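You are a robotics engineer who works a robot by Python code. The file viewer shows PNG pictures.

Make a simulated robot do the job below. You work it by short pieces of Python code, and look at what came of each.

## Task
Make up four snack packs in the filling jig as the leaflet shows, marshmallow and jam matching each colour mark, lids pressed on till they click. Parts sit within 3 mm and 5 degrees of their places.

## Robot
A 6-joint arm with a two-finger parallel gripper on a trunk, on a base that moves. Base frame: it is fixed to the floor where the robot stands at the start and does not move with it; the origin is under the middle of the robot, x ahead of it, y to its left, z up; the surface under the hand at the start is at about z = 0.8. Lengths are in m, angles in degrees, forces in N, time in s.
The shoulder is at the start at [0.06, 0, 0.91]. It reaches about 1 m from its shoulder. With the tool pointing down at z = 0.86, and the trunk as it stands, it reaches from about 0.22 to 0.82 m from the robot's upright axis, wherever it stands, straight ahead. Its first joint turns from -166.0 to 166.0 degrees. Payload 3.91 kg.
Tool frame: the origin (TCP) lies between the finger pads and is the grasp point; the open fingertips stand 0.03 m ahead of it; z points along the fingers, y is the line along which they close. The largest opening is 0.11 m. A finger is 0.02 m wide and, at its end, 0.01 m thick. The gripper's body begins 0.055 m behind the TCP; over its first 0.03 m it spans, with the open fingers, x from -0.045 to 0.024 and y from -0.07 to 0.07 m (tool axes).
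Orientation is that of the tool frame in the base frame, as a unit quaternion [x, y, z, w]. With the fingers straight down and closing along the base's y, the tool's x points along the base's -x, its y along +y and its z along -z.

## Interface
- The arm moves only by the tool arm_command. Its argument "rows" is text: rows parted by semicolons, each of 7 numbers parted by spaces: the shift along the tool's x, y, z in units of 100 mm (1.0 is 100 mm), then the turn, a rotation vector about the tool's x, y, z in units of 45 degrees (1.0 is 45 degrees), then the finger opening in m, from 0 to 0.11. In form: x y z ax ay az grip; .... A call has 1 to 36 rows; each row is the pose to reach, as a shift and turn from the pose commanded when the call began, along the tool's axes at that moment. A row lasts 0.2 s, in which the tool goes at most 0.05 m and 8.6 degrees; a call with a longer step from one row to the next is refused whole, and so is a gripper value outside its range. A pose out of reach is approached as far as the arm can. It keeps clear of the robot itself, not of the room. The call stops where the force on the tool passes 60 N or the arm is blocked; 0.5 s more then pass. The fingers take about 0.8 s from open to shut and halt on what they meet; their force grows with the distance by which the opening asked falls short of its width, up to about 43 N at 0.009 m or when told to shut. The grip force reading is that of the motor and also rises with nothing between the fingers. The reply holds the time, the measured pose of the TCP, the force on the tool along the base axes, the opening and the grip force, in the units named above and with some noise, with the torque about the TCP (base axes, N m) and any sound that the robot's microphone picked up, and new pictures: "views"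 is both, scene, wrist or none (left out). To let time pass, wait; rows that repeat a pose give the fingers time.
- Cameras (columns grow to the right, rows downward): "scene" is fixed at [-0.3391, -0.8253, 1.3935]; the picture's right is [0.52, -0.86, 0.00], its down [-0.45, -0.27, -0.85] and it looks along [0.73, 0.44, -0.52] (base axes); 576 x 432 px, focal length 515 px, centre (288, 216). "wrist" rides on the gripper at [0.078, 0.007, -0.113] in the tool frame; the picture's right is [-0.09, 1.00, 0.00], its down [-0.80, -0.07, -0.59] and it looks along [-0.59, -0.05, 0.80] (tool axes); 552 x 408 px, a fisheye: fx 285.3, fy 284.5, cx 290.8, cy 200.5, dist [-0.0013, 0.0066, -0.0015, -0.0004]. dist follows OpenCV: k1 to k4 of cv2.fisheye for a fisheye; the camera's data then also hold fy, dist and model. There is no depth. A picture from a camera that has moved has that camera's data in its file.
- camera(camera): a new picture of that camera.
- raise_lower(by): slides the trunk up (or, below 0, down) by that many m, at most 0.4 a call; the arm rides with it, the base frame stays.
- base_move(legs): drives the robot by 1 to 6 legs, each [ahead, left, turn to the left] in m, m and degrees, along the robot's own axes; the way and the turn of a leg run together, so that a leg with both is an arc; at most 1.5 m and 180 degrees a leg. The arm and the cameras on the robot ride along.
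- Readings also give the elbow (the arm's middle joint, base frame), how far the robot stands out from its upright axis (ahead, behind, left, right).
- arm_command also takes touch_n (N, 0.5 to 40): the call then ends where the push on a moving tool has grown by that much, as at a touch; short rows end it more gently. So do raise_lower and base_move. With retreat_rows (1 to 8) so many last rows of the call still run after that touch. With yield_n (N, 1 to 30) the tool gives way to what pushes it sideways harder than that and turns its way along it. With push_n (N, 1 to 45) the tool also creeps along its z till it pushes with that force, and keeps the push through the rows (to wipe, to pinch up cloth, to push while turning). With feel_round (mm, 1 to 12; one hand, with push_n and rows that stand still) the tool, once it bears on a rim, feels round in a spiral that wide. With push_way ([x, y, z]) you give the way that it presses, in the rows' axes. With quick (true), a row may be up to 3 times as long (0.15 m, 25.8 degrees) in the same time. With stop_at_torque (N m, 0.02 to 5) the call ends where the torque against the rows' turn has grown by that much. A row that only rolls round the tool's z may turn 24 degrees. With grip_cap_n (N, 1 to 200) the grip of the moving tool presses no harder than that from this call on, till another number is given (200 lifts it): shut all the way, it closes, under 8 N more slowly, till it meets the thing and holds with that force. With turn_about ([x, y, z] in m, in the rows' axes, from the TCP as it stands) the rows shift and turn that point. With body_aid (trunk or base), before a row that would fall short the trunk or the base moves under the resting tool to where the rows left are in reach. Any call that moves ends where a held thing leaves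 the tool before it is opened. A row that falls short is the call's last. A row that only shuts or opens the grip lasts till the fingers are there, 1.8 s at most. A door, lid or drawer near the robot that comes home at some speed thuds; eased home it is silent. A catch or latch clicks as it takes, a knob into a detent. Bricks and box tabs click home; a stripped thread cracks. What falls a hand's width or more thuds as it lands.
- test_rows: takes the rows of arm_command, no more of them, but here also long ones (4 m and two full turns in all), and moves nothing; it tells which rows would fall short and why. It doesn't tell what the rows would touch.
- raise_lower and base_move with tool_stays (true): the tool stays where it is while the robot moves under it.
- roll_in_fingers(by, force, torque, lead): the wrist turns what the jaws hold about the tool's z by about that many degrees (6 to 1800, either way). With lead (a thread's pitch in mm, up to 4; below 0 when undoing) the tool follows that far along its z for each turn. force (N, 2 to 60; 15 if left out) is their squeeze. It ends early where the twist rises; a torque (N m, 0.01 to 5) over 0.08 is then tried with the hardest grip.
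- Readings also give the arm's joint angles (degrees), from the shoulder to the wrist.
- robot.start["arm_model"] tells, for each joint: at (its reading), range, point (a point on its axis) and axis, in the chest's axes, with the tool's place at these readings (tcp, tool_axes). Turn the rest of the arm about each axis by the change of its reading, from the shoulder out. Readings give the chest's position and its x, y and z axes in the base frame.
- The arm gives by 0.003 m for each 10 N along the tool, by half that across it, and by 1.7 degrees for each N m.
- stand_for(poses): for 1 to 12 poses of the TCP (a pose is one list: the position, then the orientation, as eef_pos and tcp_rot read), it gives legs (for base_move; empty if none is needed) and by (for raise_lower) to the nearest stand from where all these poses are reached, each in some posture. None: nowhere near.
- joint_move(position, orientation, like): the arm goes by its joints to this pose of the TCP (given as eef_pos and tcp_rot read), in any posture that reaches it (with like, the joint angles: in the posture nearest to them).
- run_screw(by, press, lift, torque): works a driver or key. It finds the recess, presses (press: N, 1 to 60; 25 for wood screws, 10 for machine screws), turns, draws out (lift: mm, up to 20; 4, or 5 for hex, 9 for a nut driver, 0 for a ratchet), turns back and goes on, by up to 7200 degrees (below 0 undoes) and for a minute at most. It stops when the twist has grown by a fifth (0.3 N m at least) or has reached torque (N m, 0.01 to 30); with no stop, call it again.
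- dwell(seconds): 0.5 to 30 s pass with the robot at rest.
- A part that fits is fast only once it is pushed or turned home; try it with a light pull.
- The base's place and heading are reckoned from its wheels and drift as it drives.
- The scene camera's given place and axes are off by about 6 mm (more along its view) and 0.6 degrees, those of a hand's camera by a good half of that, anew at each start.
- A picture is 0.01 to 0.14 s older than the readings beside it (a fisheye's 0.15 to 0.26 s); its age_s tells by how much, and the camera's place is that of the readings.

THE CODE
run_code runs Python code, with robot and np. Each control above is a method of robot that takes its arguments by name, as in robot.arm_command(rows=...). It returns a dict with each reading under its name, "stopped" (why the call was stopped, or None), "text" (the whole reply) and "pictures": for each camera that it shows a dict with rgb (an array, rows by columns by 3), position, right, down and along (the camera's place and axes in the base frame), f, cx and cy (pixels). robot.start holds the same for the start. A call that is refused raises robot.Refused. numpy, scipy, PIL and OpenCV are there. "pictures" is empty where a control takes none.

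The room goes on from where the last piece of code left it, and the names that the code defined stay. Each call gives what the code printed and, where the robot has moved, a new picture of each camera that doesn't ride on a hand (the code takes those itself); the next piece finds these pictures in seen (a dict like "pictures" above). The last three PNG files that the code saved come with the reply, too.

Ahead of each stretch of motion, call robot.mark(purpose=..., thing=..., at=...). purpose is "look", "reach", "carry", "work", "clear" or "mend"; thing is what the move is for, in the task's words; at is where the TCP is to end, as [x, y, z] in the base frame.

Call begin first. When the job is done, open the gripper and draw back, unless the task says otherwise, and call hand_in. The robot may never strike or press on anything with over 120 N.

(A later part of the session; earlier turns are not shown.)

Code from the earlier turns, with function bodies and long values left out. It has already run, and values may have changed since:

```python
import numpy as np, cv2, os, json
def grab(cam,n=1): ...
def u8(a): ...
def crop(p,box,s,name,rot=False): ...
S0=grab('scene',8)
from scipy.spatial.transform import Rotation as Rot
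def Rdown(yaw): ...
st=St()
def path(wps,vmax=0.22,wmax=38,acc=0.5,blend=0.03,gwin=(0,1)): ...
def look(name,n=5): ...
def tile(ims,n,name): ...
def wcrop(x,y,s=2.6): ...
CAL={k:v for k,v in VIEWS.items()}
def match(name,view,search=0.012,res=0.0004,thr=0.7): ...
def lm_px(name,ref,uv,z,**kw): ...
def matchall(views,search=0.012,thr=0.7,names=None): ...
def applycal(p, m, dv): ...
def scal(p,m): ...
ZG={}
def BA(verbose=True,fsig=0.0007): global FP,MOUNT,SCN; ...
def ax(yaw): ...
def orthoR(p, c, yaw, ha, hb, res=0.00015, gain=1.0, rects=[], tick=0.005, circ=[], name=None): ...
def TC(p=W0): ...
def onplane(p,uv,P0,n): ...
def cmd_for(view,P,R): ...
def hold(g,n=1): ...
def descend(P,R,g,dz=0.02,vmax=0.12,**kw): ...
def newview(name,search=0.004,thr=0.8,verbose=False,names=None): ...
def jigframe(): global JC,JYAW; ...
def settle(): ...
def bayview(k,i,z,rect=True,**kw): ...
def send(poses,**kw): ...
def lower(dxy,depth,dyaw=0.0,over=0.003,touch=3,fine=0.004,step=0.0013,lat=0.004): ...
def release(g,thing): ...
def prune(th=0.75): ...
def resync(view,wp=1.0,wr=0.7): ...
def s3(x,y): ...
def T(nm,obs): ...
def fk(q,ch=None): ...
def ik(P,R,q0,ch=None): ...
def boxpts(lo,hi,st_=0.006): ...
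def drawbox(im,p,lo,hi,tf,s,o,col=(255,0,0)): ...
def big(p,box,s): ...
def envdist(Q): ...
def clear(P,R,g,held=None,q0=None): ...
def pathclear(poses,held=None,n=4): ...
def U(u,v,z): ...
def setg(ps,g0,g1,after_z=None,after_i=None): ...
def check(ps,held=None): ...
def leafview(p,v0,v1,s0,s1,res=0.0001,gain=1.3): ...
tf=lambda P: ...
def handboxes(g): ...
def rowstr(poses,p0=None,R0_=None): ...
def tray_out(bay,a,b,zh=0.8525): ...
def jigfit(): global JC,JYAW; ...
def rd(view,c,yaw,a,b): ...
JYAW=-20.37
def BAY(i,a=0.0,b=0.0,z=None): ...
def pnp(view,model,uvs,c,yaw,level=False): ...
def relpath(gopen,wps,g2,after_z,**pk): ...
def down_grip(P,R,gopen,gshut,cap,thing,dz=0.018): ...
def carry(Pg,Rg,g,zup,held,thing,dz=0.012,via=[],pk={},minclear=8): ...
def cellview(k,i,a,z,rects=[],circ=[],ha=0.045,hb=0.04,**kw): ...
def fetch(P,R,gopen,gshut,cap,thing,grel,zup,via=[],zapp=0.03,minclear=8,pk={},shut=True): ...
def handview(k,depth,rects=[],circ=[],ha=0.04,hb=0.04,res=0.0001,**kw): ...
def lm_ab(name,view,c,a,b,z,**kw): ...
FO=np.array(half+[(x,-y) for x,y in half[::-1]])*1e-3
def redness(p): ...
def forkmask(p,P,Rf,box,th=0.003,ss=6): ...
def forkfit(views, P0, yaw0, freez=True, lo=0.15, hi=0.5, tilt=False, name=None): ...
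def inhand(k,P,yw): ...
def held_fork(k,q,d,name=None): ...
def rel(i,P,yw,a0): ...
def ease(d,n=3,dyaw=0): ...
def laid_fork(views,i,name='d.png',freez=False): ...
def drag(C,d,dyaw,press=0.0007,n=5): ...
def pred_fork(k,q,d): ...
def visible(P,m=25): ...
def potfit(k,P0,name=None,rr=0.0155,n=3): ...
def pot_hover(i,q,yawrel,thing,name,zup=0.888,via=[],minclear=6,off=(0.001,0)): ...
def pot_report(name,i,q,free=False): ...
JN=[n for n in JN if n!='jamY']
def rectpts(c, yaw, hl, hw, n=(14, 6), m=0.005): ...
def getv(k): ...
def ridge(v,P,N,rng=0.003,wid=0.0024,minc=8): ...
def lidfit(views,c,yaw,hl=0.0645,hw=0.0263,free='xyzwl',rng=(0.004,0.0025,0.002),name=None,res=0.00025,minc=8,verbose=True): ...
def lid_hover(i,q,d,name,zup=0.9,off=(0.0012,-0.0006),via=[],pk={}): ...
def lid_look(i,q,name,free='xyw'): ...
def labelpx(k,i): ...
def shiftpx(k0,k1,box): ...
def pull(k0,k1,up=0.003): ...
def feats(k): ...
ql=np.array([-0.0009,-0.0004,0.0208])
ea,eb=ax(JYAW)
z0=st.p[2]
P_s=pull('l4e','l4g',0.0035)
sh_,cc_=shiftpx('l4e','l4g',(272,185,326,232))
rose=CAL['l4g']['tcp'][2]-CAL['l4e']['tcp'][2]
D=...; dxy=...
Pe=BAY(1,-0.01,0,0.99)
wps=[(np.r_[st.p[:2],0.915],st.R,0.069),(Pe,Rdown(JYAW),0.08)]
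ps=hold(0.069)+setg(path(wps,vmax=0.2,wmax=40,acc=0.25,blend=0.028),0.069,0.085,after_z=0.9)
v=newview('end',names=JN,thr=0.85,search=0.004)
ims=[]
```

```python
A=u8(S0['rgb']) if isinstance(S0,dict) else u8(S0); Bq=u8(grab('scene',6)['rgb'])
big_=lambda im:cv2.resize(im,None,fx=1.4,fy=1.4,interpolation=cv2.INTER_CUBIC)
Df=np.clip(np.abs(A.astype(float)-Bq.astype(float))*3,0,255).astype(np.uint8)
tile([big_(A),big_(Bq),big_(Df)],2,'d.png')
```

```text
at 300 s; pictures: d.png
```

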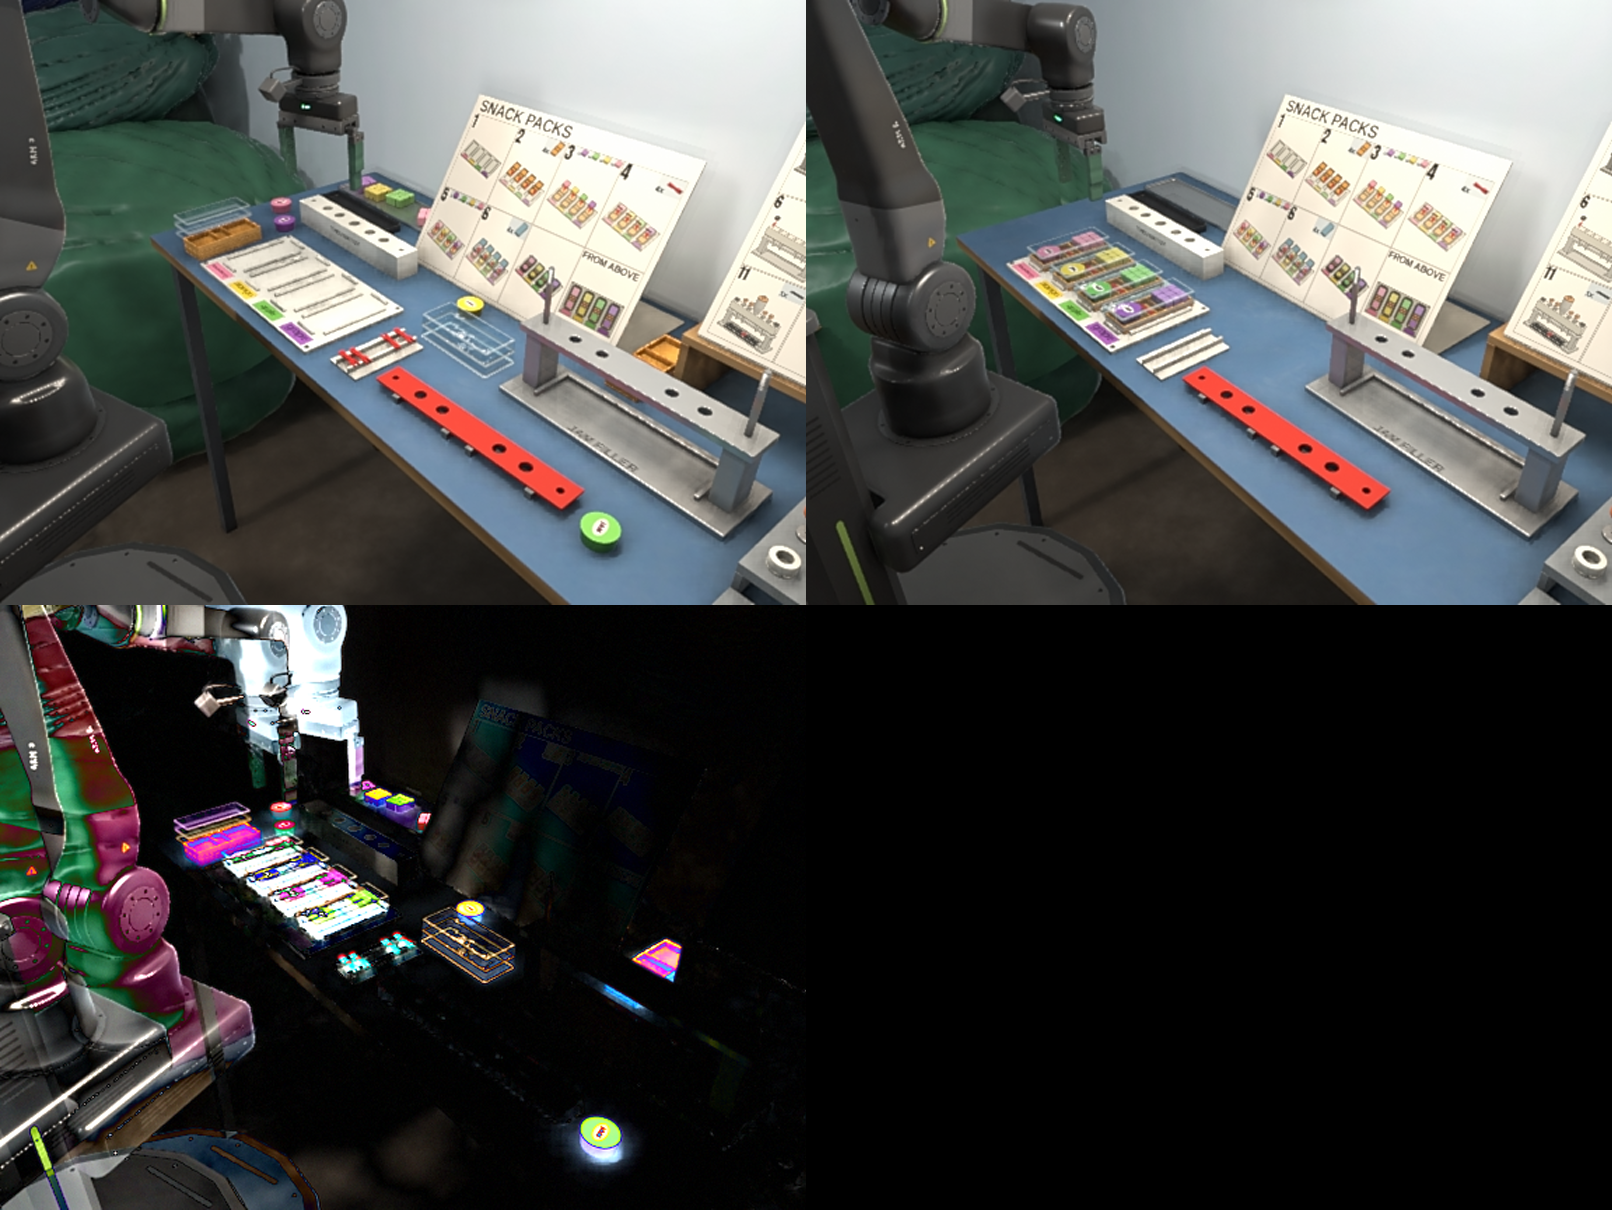

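Request:
hand_in()

```text
Handed in.
```

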